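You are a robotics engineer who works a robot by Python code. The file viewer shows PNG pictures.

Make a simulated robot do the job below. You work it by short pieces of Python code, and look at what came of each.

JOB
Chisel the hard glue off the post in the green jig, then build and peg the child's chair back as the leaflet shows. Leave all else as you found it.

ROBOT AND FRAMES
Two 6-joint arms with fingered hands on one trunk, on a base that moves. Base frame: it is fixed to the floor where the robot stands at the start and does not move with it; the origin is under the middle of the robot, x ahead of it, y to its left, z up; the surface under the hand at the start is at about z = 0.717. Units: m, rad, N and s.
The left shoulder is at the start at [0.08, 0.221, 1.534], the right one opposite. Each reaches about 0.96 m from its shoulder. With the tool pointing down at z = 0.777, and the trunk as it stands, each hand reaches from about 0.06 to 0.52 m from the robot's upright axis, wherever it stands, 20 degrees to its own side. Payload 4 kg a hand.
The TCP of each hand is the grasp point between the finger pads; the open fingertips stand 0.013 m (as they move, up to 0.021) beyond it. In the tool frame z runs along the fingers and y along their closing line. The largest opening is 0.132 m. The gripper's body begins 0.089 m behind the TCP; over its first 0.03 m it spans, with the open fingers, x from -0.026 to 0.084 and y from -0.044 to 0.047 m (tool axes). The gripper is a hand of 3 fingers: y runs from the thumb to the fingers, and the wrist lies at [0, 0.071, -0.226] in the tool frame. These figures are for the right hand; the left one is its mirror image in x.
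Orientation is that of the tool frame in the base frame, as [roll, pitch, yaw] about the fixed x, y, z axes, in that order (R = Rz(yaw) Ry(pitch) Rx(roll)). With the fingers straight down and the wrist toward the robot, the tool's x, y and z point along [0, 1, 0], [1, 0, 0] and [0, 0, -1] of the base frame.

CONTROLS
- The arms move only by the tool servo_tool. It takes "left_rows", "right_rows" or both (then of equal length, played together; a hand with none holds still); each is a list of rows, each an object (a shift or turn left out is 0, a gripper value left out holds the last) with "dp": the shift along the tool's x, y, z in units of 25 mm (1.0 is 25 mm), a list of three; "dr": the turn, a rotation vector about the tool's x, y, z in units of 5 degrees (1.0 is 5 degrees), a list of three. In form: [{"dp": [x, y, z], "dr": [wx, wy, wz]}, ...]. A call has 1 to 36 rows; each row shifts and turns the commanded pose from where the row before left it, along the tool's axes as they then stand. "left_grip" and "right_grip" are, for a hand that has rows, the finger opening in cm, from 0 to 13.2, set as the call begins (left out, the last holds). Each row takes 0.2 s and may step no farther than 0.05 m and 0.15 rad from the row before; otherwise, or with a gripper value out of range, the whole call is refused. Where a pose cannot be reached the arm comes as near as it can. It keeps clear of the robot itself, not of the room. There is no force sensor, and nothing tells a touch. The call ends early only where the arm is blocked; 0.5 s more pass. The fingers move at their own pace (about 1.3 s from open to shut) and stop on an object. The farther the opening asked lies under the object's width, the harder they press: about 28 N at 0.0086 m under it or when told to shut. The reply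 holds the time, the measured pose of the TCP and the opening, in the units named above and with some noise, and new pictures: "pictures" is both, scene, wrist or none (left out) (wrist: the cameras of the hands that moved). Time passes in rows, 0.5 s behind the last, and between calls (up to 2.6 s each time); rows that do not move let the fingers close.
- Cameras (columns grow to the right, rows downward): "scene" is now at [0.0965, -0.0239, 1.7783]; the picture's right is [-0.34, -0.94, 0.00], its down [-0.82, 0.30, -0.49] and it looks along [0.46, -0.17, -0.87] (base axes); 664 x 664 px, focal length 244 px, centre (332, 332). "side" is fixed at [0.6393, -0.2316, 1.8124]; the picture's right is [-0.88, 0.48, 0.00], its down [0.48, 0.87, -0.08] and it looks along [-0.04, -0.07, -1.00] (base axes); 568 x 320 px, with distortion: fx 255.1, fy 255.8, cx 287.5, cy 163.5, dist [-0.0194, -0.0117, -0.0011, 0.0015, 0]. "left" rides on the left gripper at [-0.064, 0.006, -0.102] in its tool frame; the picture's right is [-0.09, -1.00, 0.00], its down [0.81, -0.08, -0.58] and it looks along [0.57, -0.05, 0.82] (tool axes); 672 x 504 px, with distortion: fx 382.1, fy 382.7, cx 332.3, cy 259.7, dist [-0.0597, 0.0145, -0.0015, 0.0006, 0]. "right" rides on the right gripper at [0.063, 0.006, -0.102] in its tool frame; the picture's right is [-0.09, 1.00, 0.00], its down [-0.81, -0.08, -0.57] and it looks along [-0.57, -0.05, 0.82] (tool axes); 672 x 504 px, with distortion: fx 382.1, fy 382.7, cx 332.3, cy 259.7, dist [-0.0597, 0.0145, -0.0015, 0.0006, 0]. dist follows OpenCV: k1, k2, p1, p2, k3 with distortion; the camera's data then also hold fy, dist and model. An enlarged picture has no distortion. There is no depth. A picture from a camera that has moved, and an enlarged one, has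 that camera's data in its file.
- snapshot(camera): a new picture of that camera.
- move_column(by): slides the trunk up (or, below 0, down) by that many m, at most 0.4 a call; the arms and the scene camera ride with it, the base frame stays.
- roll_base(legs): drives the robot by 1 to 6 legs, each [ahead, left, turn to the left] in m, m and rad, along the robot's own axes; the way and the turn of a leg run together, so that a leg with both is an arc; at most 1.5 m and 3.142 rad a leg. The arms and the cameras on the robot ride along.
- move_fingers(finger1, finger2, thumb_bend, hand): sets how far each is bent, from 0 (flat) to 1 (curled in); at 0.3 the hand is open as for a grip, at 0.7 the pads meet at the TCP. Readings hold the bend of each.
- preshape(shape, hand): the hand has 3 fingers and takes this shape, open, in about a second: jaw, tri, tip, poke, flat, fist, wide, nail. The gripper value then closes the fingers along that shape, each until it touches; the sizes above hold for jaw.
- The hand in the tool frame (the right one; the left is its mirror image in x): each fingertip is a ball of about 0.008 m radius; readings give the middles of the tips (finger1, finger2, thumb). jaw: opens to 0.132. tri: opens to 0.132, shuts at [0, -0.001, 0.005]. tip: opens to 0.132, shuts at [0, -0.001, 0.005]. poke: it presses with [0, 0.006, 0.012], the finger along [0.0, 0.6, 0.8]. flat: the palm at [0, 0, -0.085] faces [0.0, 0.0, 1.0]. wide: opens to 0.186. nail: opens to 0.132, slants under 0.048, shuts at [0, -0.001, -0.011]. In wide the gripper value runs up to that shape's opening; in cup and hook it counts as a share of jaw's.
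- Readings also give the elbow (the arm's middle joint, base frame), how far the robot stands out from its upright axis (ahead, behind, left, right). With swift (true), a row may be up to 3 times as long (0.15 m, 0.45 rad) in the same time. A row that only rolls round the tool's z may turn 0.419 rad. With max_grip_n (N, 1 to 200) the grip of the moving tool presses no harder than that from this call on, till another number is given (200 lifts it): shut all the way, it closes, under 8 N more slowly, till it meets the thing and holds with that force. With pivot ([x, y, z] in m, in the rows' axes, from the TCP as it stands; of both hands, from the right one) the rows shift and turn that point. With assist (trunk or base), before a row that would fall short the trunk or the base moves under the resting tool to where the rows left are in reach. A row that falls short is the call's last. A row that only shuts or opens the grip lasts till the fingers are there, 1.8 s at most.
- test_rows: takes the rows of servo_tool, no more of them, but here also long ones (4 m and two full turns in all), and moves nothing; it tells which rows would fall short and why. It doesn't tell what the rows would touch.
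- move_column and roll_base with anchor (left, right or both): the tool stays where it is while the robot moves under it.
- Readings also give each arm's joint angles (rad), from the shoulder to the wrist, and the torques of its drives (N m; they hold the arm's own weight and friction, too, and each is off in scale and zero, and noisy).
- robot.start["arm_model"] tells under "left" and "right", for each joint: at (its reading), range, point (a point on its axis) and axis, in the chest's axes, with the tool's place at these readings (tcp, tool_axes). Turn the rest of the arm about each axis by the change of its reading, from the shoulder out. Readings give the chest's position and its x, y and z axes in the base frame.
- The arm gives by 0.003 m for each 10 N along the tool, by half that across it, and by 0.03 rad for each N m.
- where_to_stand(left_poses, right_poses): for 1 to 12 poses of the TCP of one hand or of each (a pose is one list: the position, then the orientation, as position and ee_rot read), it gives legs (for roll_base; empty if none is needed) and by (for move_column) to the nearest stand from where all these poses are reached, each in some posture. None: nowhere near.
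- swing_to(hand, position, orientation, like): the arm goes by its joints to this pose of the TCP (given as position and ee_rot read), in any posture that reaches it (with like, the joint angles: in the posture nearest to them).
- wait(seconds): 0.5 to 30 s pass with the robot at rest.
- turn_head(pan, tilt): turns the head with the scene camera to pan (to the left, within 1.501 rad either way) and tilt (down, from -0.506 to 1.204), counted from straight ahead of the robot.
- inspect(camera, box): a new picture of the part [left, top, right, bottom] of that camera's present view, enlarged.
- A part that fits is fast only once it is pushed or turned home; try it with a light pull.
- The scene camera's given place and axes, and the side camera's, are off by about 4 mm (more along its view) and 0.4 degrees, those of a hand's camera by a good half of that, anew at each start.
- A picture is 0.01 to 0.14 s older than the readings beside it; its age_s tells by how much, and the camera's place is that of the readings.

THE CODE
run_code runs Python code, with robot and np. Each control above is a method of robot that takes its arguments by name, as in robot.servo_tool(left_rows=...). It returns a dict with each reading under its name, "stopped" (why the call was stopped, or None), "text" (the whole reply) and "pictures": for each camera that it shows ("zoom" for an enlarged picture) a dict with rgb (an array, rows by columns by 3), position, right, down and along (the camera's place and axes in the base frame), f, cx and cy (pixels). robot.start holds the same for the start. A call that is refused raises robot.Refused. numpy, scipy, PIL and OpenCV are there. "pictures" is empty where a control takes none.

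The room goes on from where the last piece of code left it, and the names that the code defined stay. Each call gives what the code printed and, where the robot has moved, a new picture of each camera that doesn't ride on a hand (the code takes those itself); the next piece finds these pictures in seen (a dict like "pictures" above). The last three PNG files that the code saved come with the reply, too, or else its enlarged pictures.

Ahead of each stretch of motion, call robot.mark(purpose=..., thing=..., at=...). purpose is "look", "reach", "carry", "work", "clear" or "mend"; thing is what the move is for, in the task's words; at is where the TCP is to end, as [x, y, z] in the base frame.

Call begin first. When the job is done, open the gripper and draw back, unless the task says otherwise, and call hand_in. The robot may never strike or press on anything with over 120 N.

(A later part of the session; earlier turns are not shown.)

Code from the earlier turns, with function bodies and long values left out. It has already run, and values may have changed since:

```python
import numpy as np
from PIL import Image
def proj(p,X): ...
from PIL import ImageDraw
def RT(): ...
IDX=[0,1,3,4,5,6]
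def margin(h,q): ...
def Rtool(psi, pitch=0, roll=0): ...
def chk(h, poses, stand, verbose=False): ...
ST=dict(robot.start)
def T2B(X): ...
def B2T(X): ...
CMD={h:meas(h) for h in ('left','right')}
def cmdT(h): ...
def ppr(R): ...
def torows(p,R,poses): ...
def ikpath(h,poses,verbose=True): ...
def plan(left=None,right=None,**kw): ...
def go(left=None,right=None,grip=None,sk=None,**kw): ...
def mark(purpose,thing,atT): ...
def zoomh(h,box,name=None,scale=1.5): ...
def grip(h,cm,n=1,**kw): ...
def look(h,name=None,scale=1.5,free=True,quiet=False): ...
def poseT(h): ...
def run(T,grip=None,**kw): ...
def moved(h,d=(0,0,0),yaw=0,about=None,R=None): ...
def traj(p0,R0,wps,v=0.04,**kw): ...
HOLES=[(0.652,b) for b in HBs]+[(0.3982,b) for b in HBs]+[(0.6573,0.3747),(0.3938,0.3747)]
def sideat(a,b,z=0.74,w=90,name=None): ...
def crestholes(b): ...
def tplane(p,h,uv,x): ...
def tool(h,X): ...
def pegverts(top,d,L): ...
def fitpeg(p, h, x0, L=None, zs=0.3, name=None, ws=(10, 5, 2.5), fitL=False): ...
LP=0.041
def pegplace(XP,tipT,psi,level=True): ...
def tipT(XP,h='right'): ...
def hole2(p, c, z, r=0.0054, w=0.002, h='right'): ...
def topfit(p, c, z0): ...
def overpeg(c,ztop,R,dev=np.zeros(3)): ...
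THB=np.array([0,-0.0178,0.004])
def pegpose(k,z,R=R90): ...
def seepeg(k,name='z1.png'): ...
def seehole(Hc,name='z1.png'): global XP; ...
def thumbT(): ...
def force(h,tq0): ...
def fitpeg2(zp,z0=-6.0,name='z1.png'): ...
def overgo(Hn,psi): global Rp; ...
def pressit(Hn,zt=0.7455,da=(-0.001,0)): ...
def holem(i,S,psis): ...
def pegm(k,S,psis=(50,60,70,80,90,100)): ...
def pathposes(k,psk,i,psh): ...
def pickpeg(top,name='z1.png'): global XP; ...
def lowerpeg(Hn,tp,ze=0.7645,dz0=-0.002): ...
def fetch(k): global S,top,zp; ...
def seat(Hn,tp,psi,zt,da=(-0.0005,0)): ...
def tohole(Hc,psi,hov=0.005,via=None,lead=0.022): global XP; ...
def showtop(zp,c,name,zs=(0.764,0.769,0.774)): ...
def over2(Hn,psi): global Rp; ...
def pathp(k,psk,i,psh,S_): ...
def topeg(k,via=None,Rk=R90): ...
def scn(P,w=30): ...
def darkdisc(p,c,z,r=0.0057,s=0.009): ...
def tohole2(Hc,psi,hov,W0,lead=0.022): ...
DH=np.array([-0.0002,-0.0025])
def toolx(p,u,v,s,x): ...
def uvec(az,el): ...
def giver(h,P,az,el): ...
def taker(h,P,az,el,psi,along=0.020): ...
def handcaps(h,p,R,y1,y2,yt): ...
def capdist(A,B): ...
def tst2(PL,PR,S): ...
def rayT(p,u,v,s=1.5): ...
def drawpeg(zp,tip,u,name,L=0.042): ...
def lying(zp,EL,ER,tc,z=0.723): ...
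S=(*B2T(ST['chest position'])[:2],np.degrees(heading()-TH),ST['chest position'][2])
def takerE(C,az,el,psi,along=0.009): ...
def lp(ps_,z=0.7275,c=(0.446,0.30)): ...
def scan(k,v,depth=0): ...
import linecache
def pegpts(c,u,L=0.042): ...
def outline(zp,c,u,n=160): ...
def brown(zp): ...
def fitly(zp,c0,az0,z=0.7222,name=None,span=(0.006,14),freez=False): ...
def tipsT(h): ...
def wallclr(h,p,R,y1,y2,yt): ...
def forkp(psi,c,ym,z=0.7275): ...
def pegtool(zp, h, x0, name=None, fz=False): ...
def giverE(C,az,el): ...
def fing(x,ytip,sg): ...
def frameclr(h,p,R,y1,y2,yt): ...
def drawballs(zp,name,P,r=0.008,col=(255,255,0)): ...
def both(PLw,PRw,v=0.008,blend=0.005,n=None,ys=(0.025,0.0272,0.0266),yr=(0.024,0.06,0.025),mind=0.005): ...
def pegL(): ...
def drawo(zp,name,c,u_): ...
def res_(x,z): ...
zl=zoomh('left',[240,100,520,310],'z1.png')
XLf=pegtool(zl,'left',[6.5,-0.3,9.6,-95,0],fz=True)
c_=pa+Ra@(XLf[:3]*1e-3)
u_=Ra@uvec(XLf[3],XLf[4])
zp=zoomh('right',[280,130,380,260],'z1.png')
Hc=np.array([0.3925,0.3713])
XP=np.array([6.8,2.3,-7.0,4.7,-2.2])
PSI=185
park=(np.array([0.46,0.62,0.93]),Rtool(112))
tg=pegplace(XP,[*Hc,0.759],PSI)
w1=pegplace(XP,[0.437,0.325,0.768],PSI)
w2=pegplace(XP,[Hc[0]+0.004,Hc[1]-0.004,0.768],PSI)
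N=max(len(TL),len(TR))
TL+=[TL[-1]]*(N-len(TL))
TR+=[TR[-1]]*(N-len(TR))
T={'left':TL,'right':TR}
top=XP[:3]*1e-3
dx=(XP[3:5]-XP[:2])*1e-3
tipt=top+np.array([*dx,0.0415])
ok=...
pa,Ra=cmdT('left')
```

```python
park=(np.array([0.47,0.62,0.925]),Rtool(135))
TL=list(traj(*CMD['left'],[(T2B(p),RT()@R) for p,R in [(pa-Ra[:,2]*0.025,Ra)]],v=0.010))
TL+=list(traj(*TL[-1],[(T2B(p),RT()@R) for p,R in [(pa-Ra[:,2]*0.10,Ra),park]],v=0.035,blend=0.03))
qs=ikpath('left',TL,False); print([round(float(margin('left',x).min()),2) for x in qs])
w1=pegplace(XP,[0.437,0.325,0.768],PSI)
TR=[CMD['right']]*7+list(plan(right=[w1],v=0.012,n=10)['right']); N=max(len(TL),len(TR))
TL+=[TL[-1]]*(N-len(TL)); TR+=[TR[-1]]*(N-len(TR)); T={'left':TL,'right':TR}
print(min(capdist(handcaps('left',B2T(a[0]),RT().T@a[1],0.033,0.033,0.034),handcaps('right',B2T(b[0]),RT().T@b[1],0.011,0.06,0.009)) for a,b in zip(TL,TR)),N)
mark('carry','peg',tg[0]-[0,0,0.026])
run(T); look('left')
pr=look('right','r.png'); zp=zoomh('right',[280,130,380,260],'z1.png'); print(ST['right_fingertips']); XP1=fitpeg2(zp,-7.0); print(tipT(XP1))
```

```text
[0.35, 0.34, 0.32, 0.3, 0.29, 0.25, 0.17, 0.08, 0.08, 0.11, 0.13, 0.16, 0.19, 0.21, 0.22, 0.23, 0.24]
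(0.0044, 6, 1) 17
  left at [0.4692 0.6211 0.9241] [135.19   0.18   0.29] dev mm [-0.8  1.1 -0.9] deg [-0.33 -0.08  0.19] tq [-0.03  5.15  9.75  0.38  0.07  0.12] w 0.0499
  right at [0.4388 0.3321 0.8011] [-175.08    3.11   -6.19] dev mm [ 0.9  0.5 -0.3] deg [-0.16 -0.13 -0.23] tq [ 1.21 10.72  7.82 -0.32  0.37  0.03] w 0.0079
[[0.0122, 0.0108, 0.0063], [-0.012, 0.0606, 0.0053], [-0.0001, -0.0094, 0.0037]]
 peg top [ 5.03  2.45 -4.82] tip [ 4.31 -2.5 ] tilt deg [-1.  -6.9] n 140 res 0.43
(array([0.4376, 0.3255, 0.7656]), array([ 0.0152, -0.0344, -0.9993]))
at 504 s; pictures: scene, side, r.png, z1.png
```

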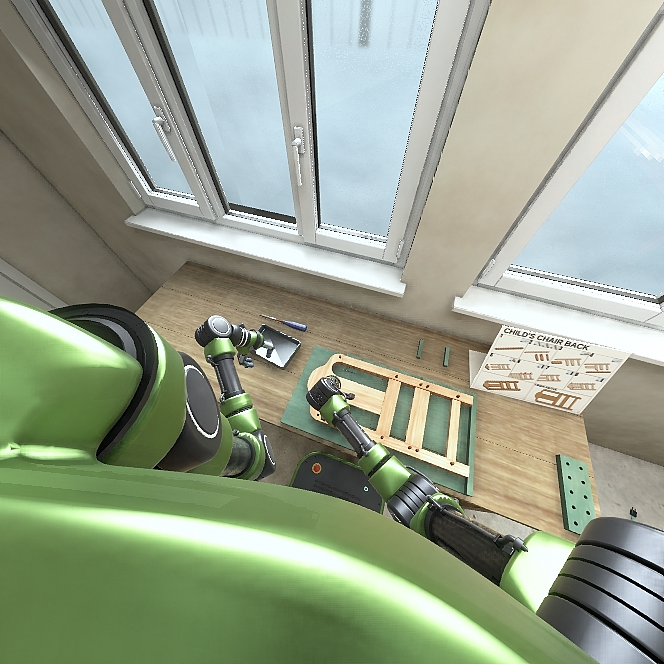

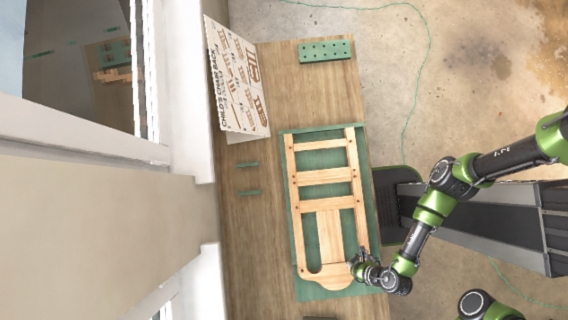

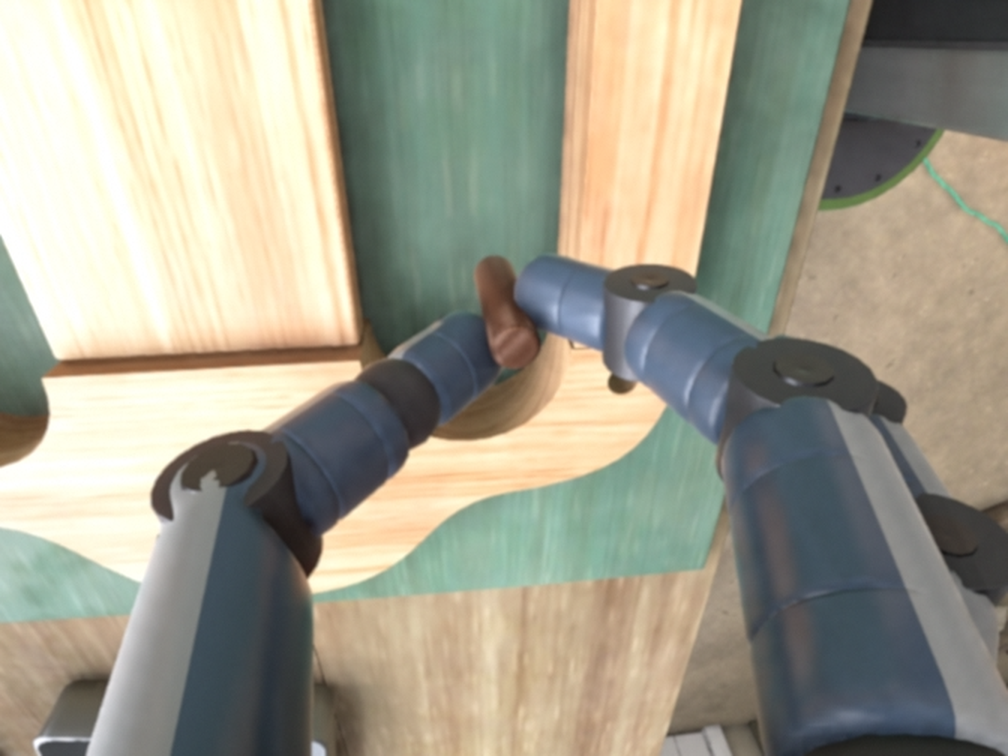

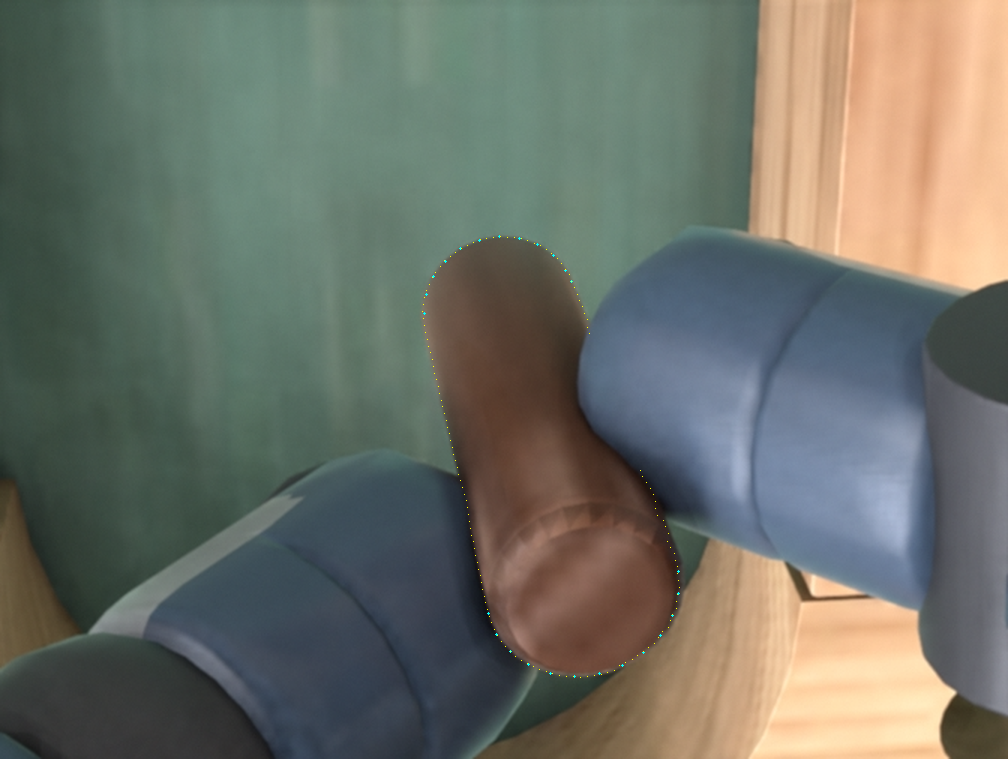

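```python
XP=fitpeg(zp,'right',[6.3,2.45,-6.8,5.4,-2.5],zs=0.02,ws=(4,2.5)); print(XP)
tg=pegplace(XP,[*Hc,0.758],PSI); w2=pegplace(XP,[Hc[0]+0.003,Hc[1]-0.003,0.766],PSI)
mark('carry','peg',tg[0]-[0,0,0.026])
go(right=[w2,tg],v=0.010,blend=0.005)
Hn,tp,zp,pr=seehole(Hc)
```

```text
peg top [ 6.41  2.52 -6.8 ] tip [ 5.05 -2.36] tilt deg [-1.9 -6.8] n 138 res 0.57
[ 6.4101  2.5234 -6.7994  5.048  -2.3625]
  right at [0.3928 0.3777 0.7921] [-174.99    1.99   -7.1 ] dev mm [-0.9  0.1  0.4] deg [-0.11  0.24 -0.11] tq [ 0.39 12.19  7.98 -0.38  0.31  0.1 ] w 0.0079
 peg top [ 6.43  2.54 -6.78] tip [ 5.08 -2.4 ] tilt deg [-1.9 -6.9] n 138 res 0.40
 hole [0.3935 0.3713] 5.32 tip [0.3919 0.3713 0.7582] err mm [-1.6  0. ] axis [-0.1 -0.1]
at 506 s; pictures: scene, side, r.png, z1.png
```

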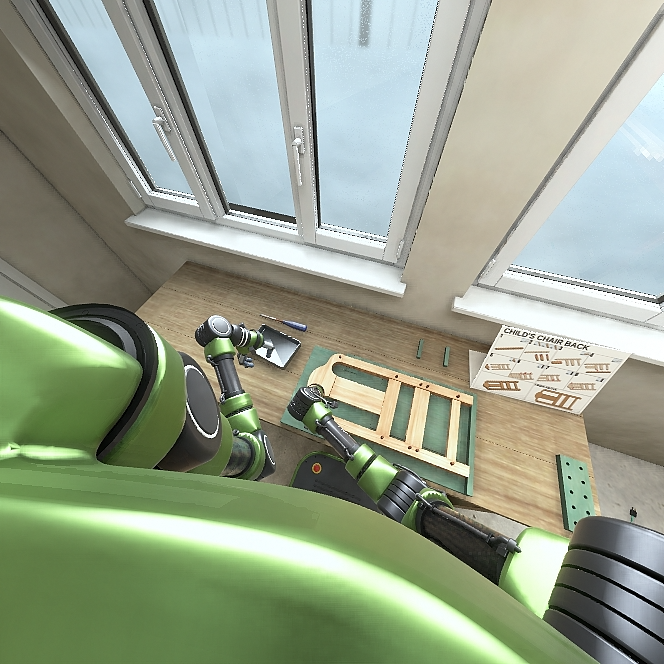

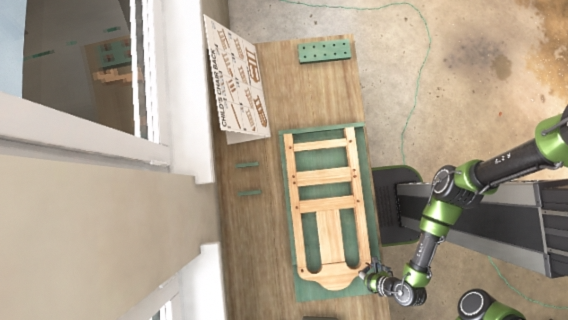

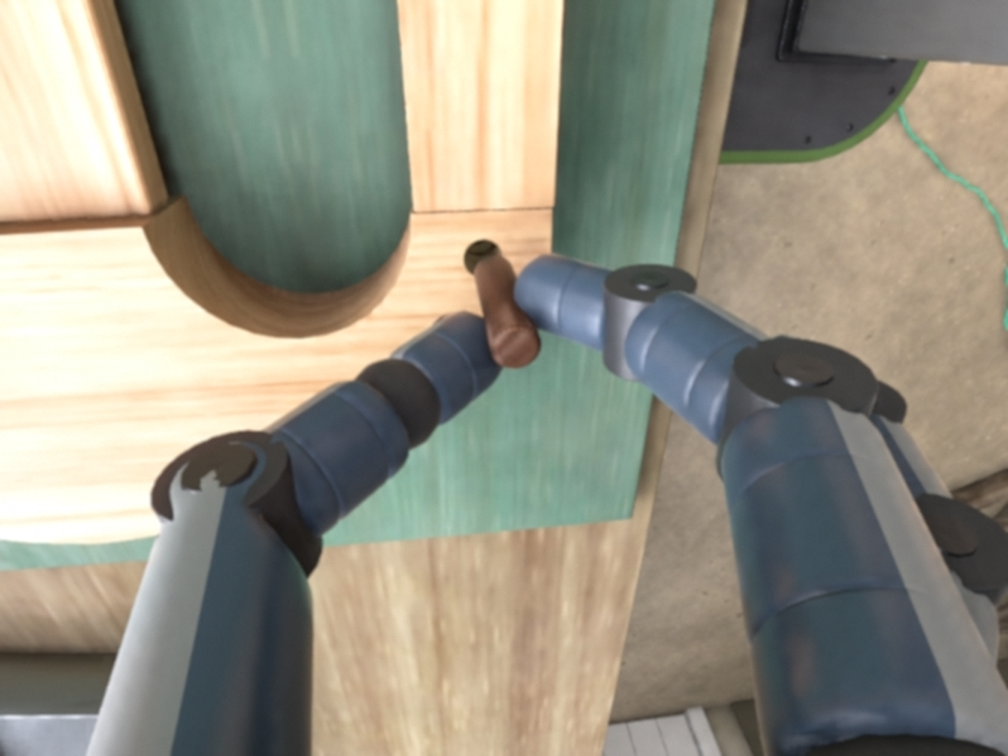

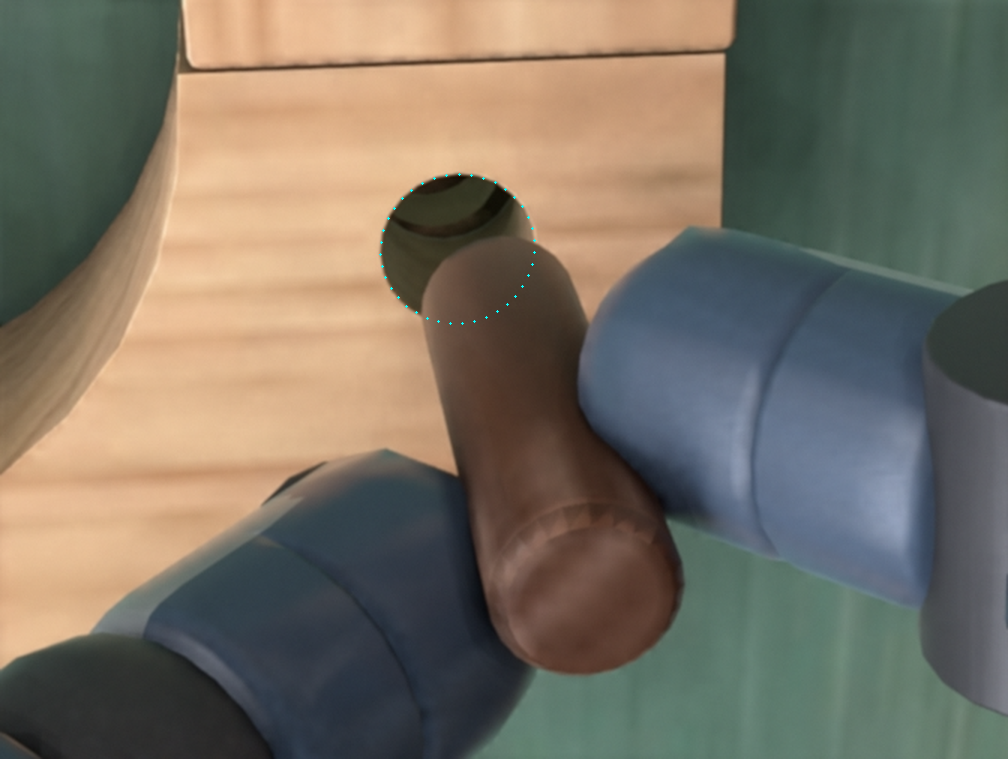

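```python
d=Hn-tp[:2]; mark('work','peg',cmdT('right')[0]+[d[0],d[1],-0.027])
go(right=[moved('right',(d[0],d[1],-0.0065))],v=0.003)
Hn,tp,zp,pr=seehole(Hn)
pl=look('left',quiet=True); uv=proj(pl,T2B([*Hn,0.765])); print(uv)
zl=zoomh('left',[uv[0]-50,uv[1]-38,uv[0]+50,uv[1]+37],'z2.png')
tp_,d_=tipT(XP); drawo(zl,'z2.png',tp_-d_*0.0205,-d_)
im=Image.open('z2.png'); dr=ImageDraw.Draw(im); th=np.linspace(0,2*np.pi,40); D=np.stack([np.cos(th),np.sin(th),0*th],1)
for a,b in (proj(zl,T2B(np.array([*Hn,0.748])+0.0054*D))+.5)*1.5: dr.ellipse([a-1,b-1,a+1,b+1],fill=(0,255,255))
im.save('z2.png')
```

```text
right at [0.3945 0.3767 0.7855] [-175.08    1.93   -7.06] dev mm [-0.2 -0.9 -0. ] deg [ 0.02  0.06 -0.13] tq [ 0.41 11.5   8.05 -0.4   0.32  0.09] w 0.0079
 peg top [ 6.42  2.56 -6.79] tip [ 5.13 -2.4 ] tilt deg [-1.8 -6.9] n 138 res 0.30
 hole [0.3931 0.3714] 5.33 tip [0.3934 0.3707 0.7517] err mm [ 0.3 -0.7] axis [-0.1 -0.1]
[429.7784 353.4824]
at 507 s; pictures: scene, side, r.png, z1.png, z2.png
```

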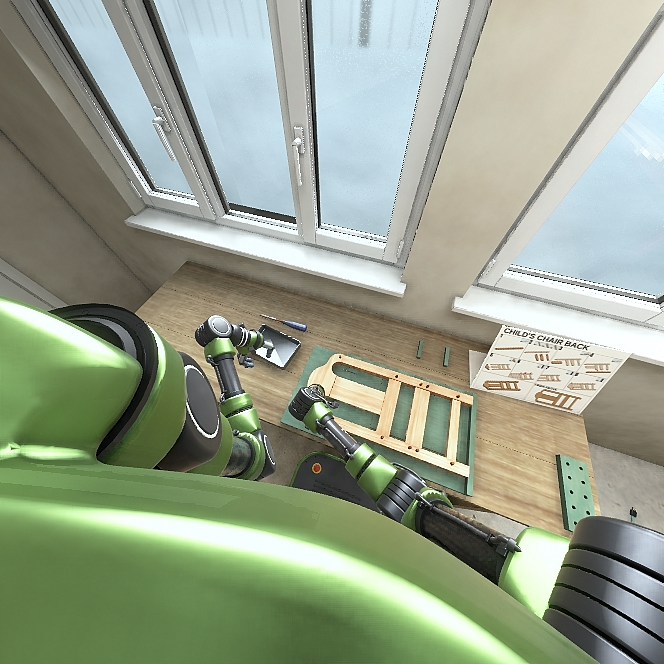

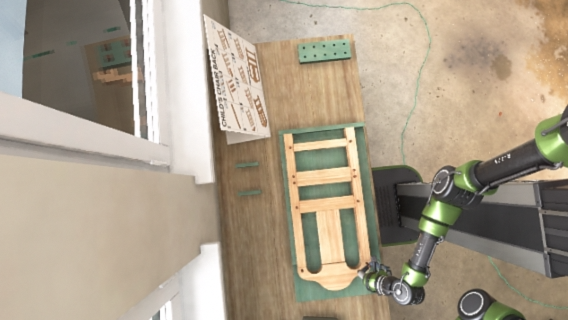

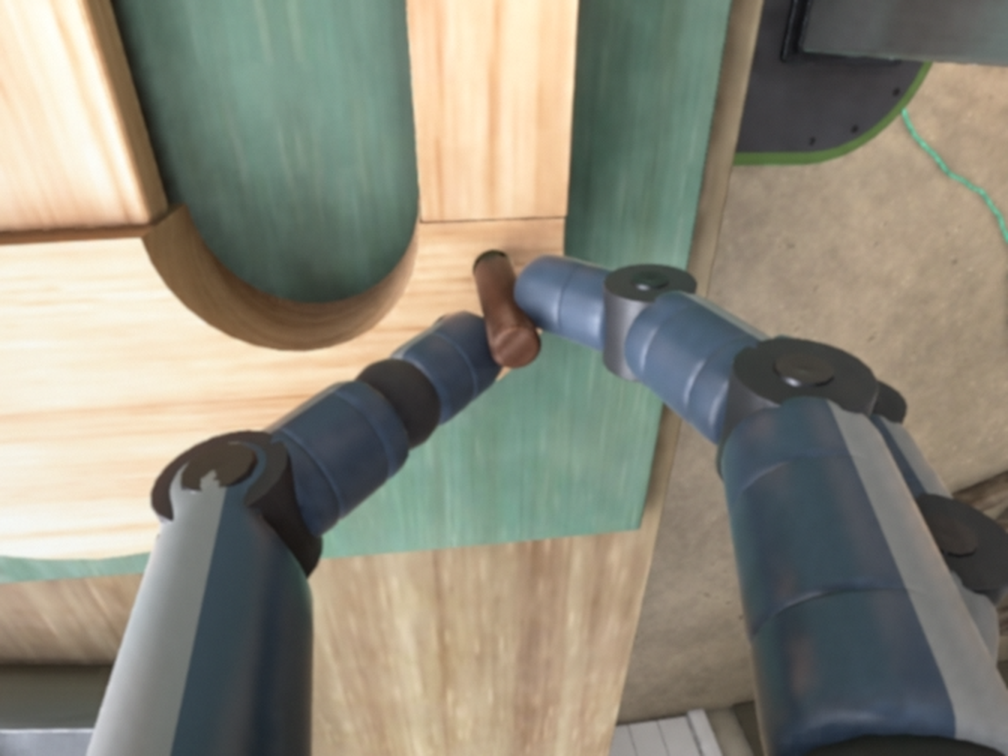

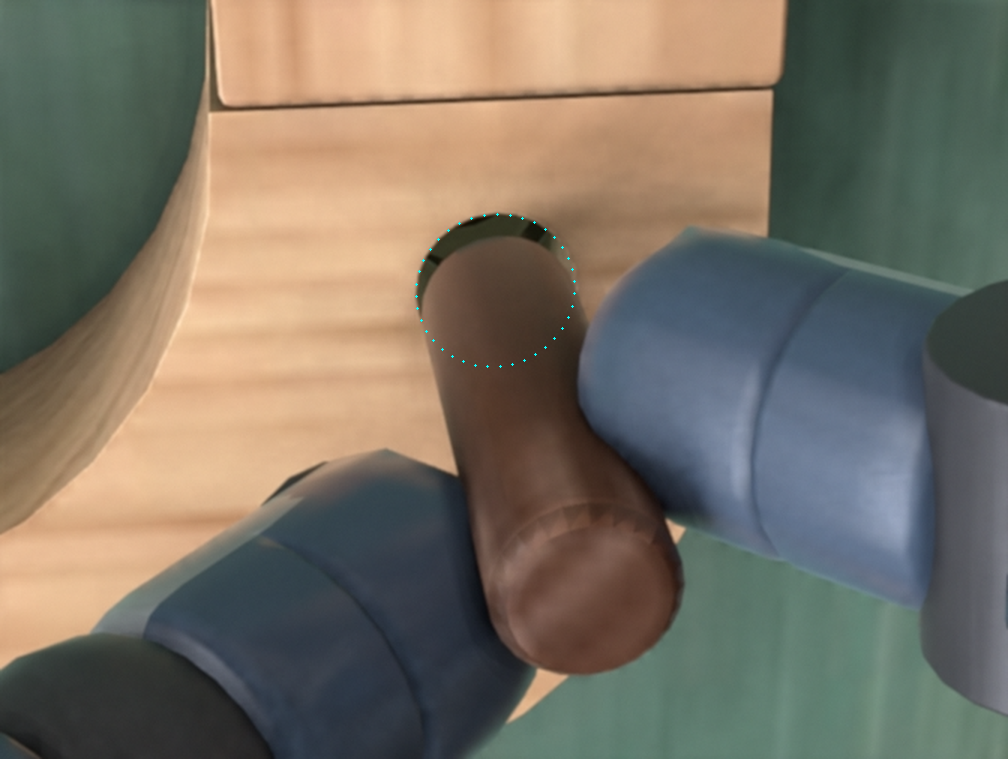

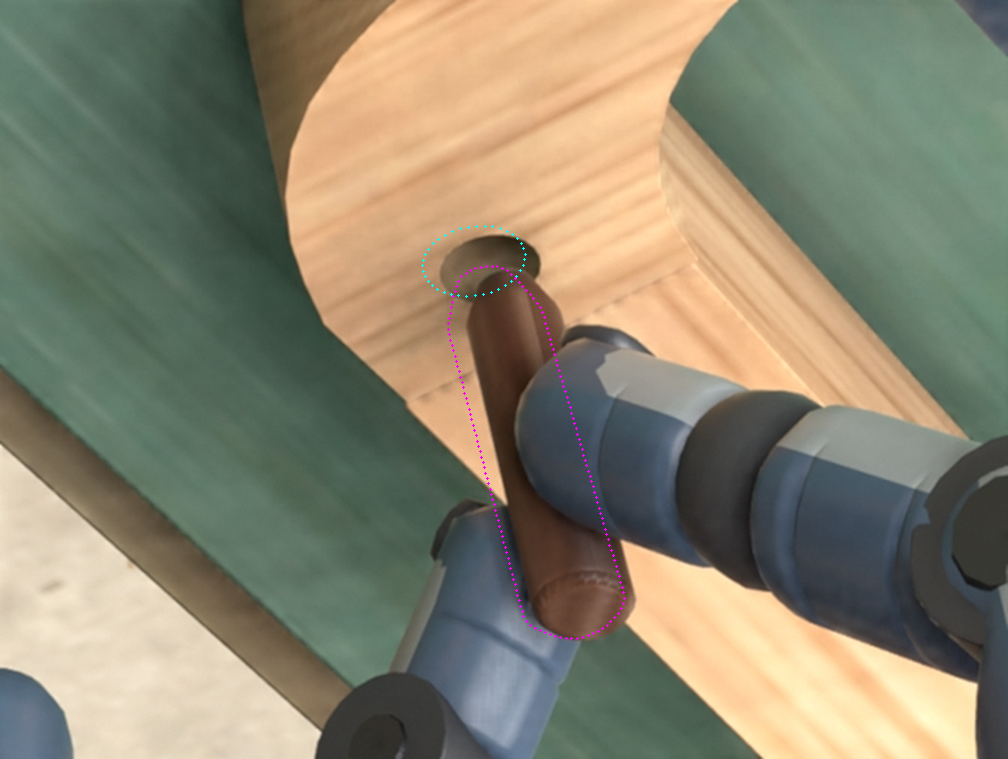

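```python
d=Hn-tp[:2]; tq0=np.array(ST['right_joint torques'])[IDX]
go(right=[moved('right',(d[0],d[1]*0.8,-0.002)),moved('right',(d[0],d[1]*0.8,-0.010))],v=0.003,blend=0.0005)
pr=look('right',free=False); zp=zoomh('right',[280,130,380,260],'z0.png'); X2=fitpeg(zp,'right',XP,zs=0.05,ws=(8,4,2.5)); print(tipT(X2),np.round(X2-XP,2),force('right',tq0))
assert np.abs(X2-XP).max()<1.5
cP,cR=cmdT('right'); go(right=[(np.array([cP[0],cP[1],0.7655]),cR)],v=0.004)
pr=look('right',free=False); zp=zoomh('right',[280,130,380,260],'z1.png'); X2=fitpeg(zp,'right',XP,zs=0.5,ws=(8,4,2.5)); print(tipT(X2),np.round(X2-XP,2),force('right',tq0))
zl=zoomh('left',[uv[0]-50,uv[1]-44,uv[0]+50,uv[1]+31],'z2.png')
```

```text
right at [0.3949 0.3777 0.7737] [-175.14    1.98   -7.09] dev mm [ 0.5  0.  -1.8] deg [-0.04  0.04 -0.11] tq [ 0.24 11.68  7.74 -0.48  0.34  0.06] w 0.0079
 peg top [ 6.59  2.47 -6.77] tip [ 4.81 -2.47] tilt deg [-2.5 -6.9] n 140 res 0.85
(array([0.3937, 0.3716, 0.7399]), array([-0.0035,  0.0085, -1.    ])) [ 0.17 -0.09  0.02 -0.32 -0.07] [-0.17  0.18 -0.31 -0.08  0.02 -0.03]
  right at [0.3952 0.379  0.7657] [-175.07    1.99   -7.11] dev mm [0.8 1.3 0.2] deg [-0.05  0.06 -0.04] tq [ 0.88 12.77  7.5  -0.33  0.38  0.04] w 0.0079
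 peg top [ 6.3   2.56 -6.87] tip [ 5.07 -2.41] tilt deg [-1.7 -6.9] n 138 res 0.70
(array([0.3939, 0.3726, 0.732 ]), array([-0.0021, -0.0049, -1.    ])) [-0.12  0.   -0.08 -0.06 -0.01] [ 0.47  1.27 -0.55  0.07  0.06 -0.05]
at 510 s; pictures: scene, side, z0.png, z1.png, z2.png
```

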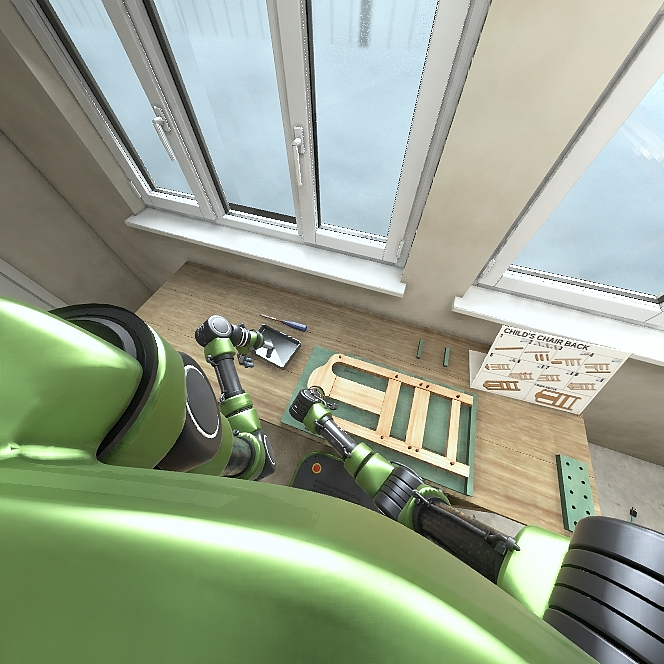

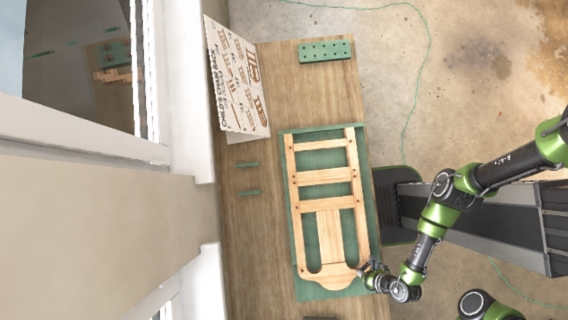

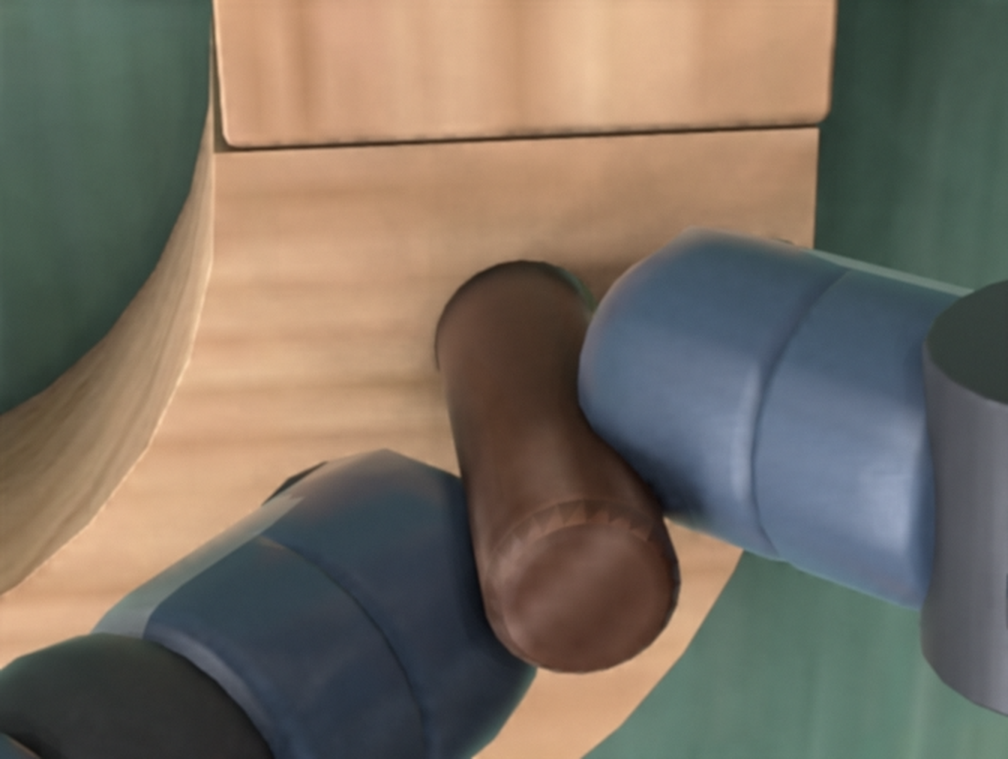

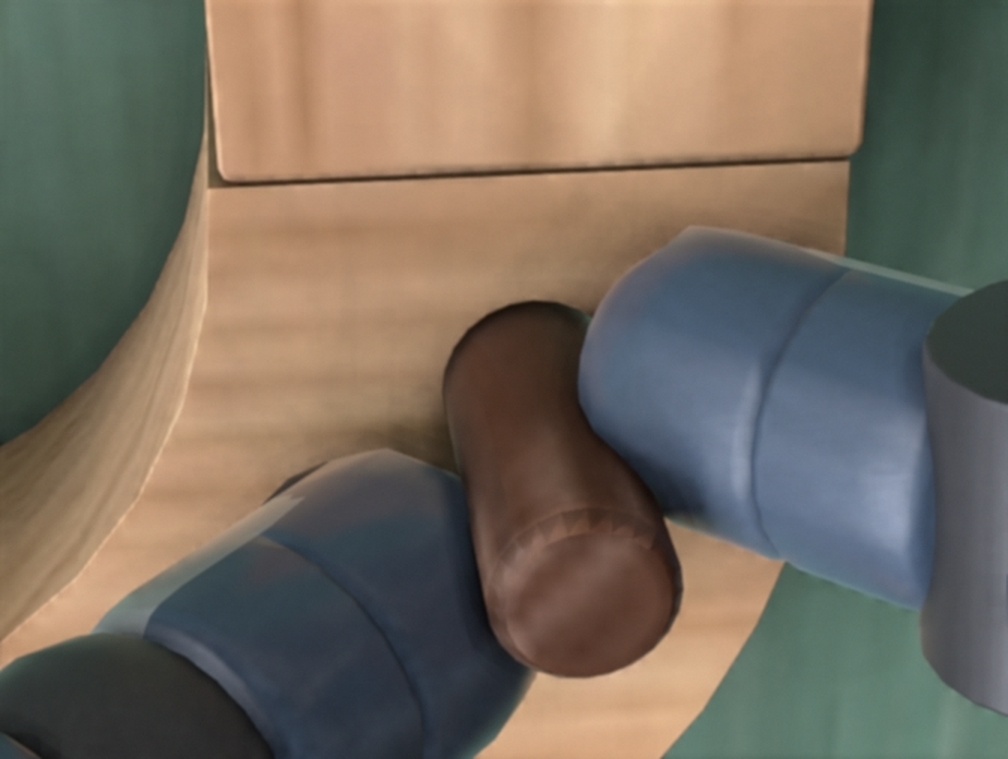

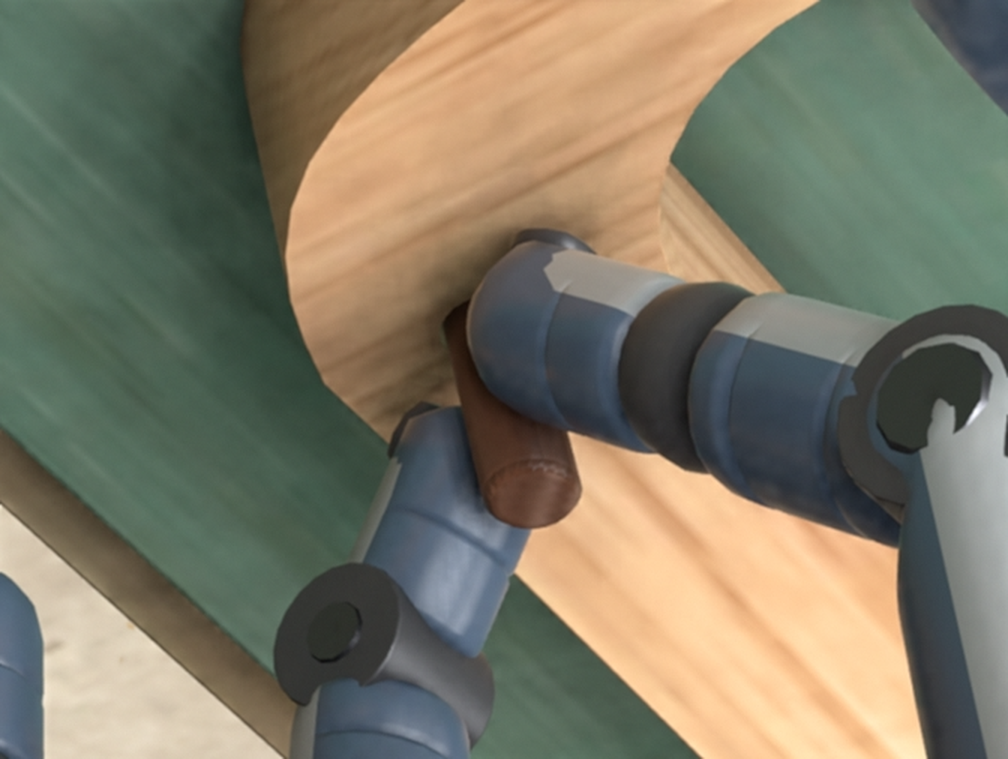

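```python
print(THB); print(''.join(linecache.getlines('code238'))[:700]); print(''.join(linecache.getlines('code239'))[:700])
Hn=np.array([0.3933,0.3716])
mark('work','peg',cmdT('right')[0])
r=grip('right',1.8); print(ST['right_fingertips'],ST['right_shape'])
pr=look('right',free=True); zl=zoomh('left',[uv[0]-50,uv[1]-44,uv[0]+50,uv[1]+31],'z2.png')
over2(Hn,PSI)
zl=zoomh('left',[uv[0]-50,uv[1]-44,uv[0]+50,uv[1]+31],'z1.png')
```

```text
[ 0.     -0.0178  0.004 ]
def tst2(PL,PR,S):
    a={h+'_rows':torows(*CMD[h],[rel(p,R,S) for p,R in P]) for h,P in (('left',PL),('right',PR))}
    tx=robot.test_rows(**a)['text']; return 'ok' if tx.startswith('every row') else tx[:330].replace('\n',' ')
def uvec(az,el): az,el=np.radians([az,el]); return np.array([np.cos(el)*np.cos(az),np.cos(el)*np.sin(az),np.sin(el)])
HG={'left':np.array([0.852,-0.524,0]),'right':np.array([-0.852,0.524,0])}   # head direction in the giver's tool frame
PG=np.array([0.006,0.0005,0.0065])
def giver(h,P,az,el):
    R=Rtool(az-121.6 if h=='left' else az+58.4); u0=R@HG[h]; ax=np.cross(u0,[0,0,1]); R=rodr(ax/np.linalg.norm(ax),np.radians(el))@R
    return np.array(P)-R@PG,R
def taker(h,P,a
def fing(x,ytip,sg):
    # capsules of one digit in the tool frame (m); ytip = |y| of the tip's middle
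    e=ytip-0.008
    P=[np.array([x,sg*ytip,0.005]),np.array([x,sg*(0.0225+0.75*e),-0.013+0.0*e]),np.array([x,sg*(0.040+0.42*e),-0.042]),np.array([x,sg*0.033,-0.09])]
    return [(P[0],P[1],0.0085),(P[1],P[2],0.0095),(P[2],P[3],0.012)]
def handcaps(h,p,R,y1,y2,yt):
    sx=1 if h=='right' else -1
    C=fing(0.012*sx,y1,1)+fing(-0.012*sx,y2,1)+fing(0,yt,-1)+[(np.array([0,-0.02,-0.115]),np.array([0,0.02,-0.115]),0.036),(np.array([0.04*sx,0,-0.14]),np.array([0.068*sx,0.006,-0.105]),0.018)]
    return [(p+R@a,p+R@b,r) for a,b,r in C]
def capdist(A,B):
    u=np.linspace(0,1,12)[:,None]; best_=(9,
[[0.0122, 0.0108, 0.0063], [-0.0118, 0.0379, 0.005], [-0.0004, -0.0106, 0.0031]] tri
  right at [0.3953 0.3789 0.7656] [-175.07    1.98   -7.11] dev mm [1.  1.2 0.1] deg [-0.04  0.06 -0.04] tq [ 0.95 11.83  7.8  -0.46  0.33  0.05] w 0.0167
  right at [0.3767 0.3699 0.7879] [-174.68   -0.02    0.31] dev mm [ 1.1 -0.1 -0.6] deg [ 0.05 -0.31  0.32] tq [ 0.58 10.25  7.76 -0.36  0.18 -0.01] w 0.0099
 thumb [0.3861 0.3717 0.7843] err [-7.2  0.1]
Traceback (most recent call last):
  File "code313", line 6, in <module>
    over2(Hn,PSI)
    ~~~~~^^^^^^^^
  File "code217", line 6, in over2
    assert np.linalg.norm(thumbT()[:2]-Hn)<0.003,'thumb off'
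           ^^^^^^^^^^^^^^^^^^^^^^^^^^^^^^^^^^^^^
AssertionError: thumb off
at 512 s; pictures: scene, side, z2.png, r.png
```

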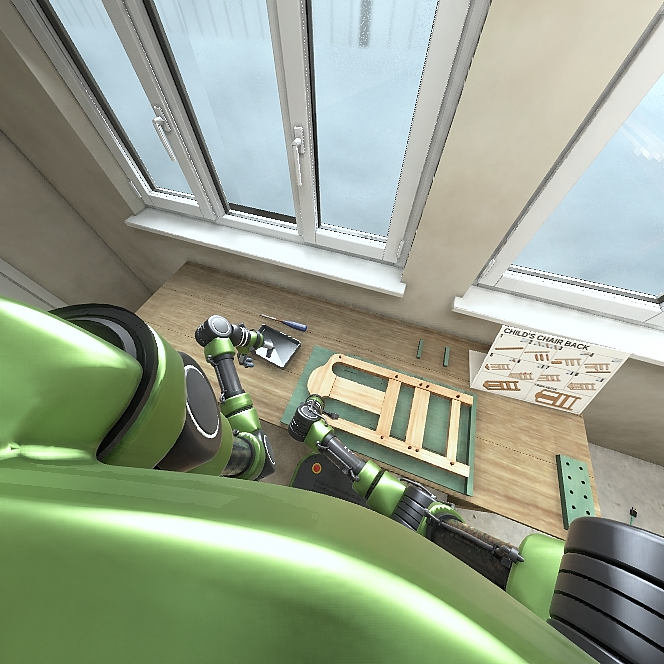

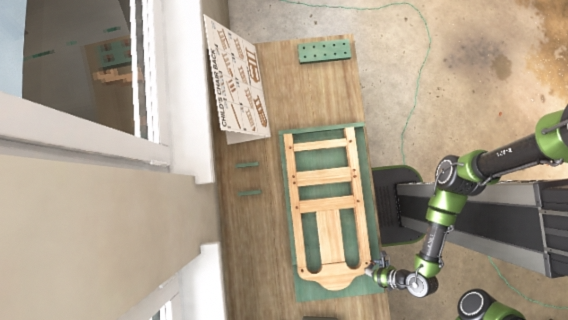

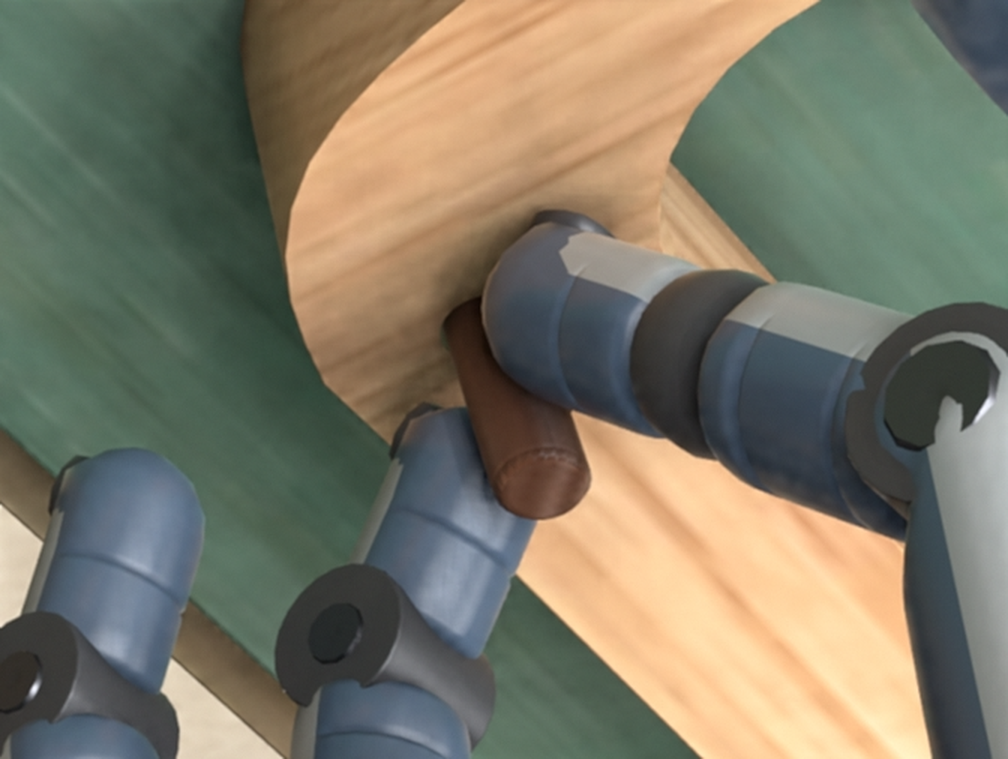

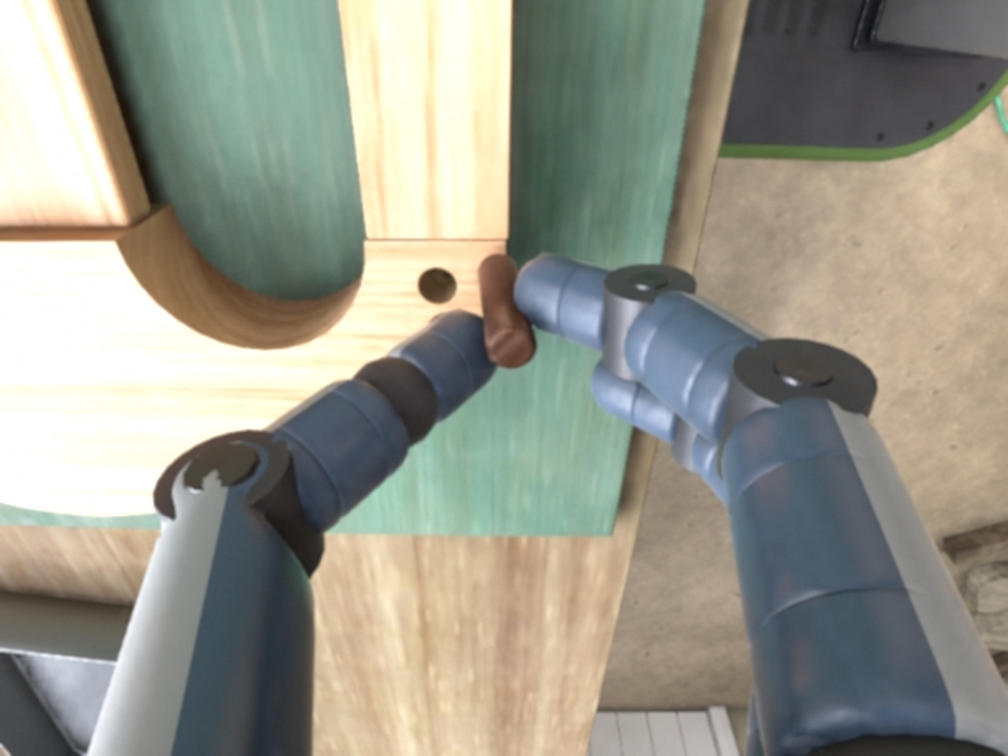

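```python
print(ST['right_fingertips'],ST['right_bend'],ST['right_width'],ST['right_shape'])
zp=zoomh('right',[280,130,380,260],'z1.png')
XP=fitpeg(zp,'right',[6.3,1.2,-6.8,5.5,-1.8],zs=0.02,ws=(14,8,4,2.5),name='z1.png'); print(XP,tipT(XP))
zh=zoomh('right',[250,150,350,225],'z0.png'); print(hole2(zh,Hn,0.748))
tp_,d_=tipT(XP); uv2=proj(pl,T2B(tp_+[0,0,0.015])); zl=zoomh('left',[uv2[0]-50,uv2[1]-40,uv2[0]+50,uv2[1]+35],'z2.png'); drawo(zl,'z2.png',tp_-d_*0.0205,-d_)
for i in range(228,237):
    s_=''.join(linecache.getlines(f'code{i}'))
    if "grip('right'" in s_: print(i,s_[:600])
```

```text
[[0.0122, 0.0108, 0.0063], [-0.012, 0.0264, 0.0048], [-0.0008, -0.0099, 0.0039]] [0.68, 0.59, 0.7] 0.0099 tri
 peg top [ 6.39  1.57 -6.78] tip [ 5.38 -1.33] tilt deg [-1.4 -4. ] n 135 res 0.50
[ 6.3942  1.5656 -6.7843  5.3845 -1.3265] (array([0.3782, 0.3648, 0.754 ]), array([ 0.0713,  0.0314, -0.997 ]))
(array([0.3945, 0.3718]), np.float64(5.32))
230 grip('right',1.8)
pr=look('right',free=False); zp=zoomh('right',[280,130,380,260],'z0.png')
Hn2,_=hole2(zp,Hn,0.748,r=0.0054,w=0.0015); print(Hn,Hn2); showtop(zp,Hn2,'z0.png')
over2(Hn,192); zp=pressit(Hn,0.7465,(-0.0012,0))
at 512 s; pictures: z1.png, z0.png, z2.png
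```

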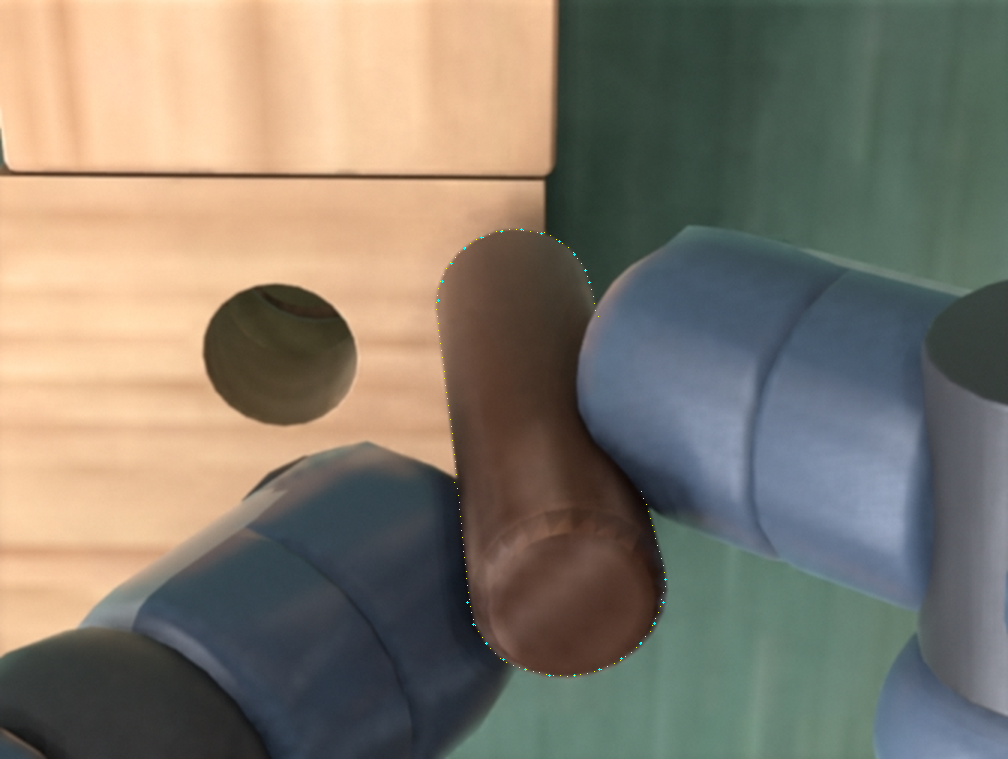

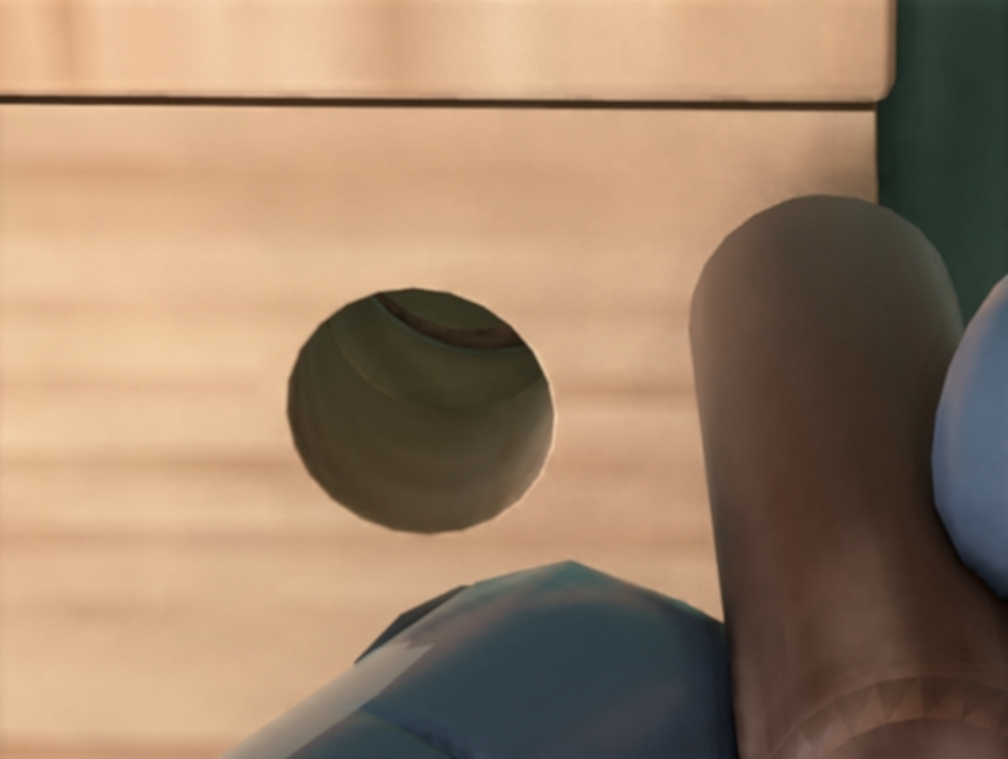

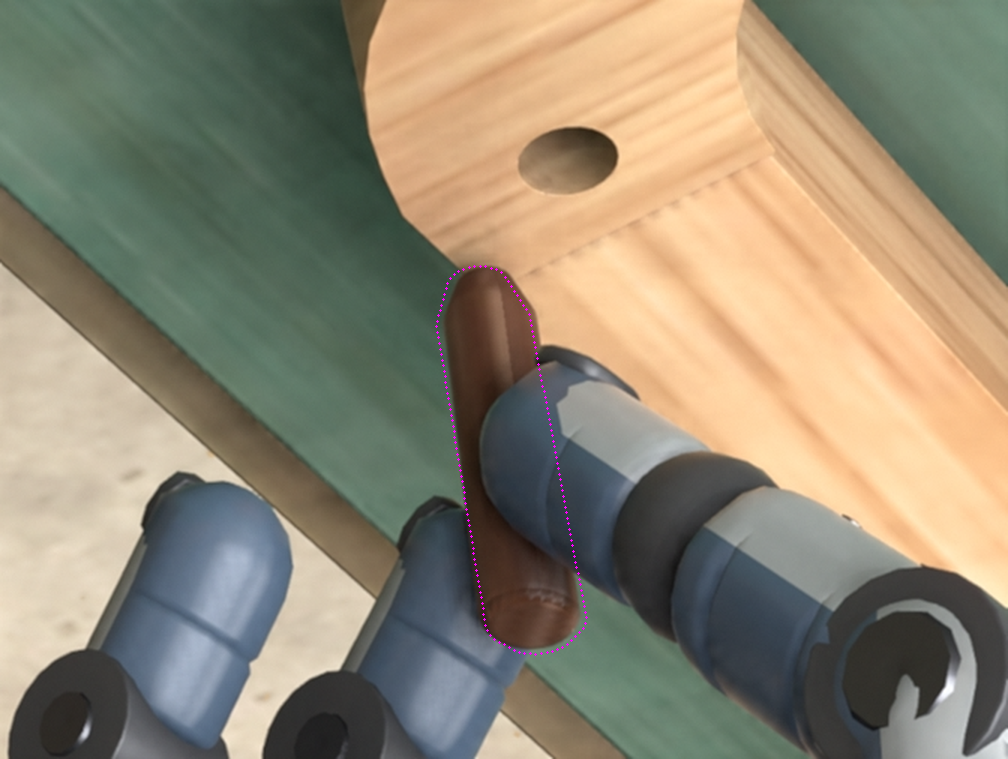

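```python
Hn=np.array([0.3940,0.3716]); tg=pegplace(XP,[*Hn,0.7525],PSI); w2=pegplace(XP,[Hn[0]-0.003,Hn[1]-0.001,0.7555],PSI)
mark('mend','peg',tg[0]-[0,0,0.02])
go(right=[w2,tg],v=0.006,blend=0.002)
Hn,tp,zp,pr=seehole(Hn); print(ST['right_fingertips'])
zl=zoomh('left',[uv[0]-50,uv[1]-38,uv[0]+50,uv[1]+37],'z2.png')
```

```text
right at [0.3949 0.3764 0.7865] [-175.07    1.43   -4.  ] dev mm [ 0.4 -1.5 -0. ] deg [-0.02 -0.04 -0.12] tq [ 0.67 11.81  7.62 -0.45  0.35  0.11] w 0.0095
 peg top [ 4.43  0.98 -4.07] tip [ 5.13 -1.53] tilt deg [ 1.  -3.5] n 137 res 0.84
 hole [0.3941 0.3712] 5.41 tip [0.3942 0.3709 0.7497] err mm [ 0.1 -0.4] axis [-0.3 -2.4]
[[0.0122, 0.0108, 0.0063], [-0.0121, 0.0266, 0.0048], [-0.0006, -0.011, 0.0046]]
at 514 s; pictures: scene, side, r.png, z1.png, z2.png
```

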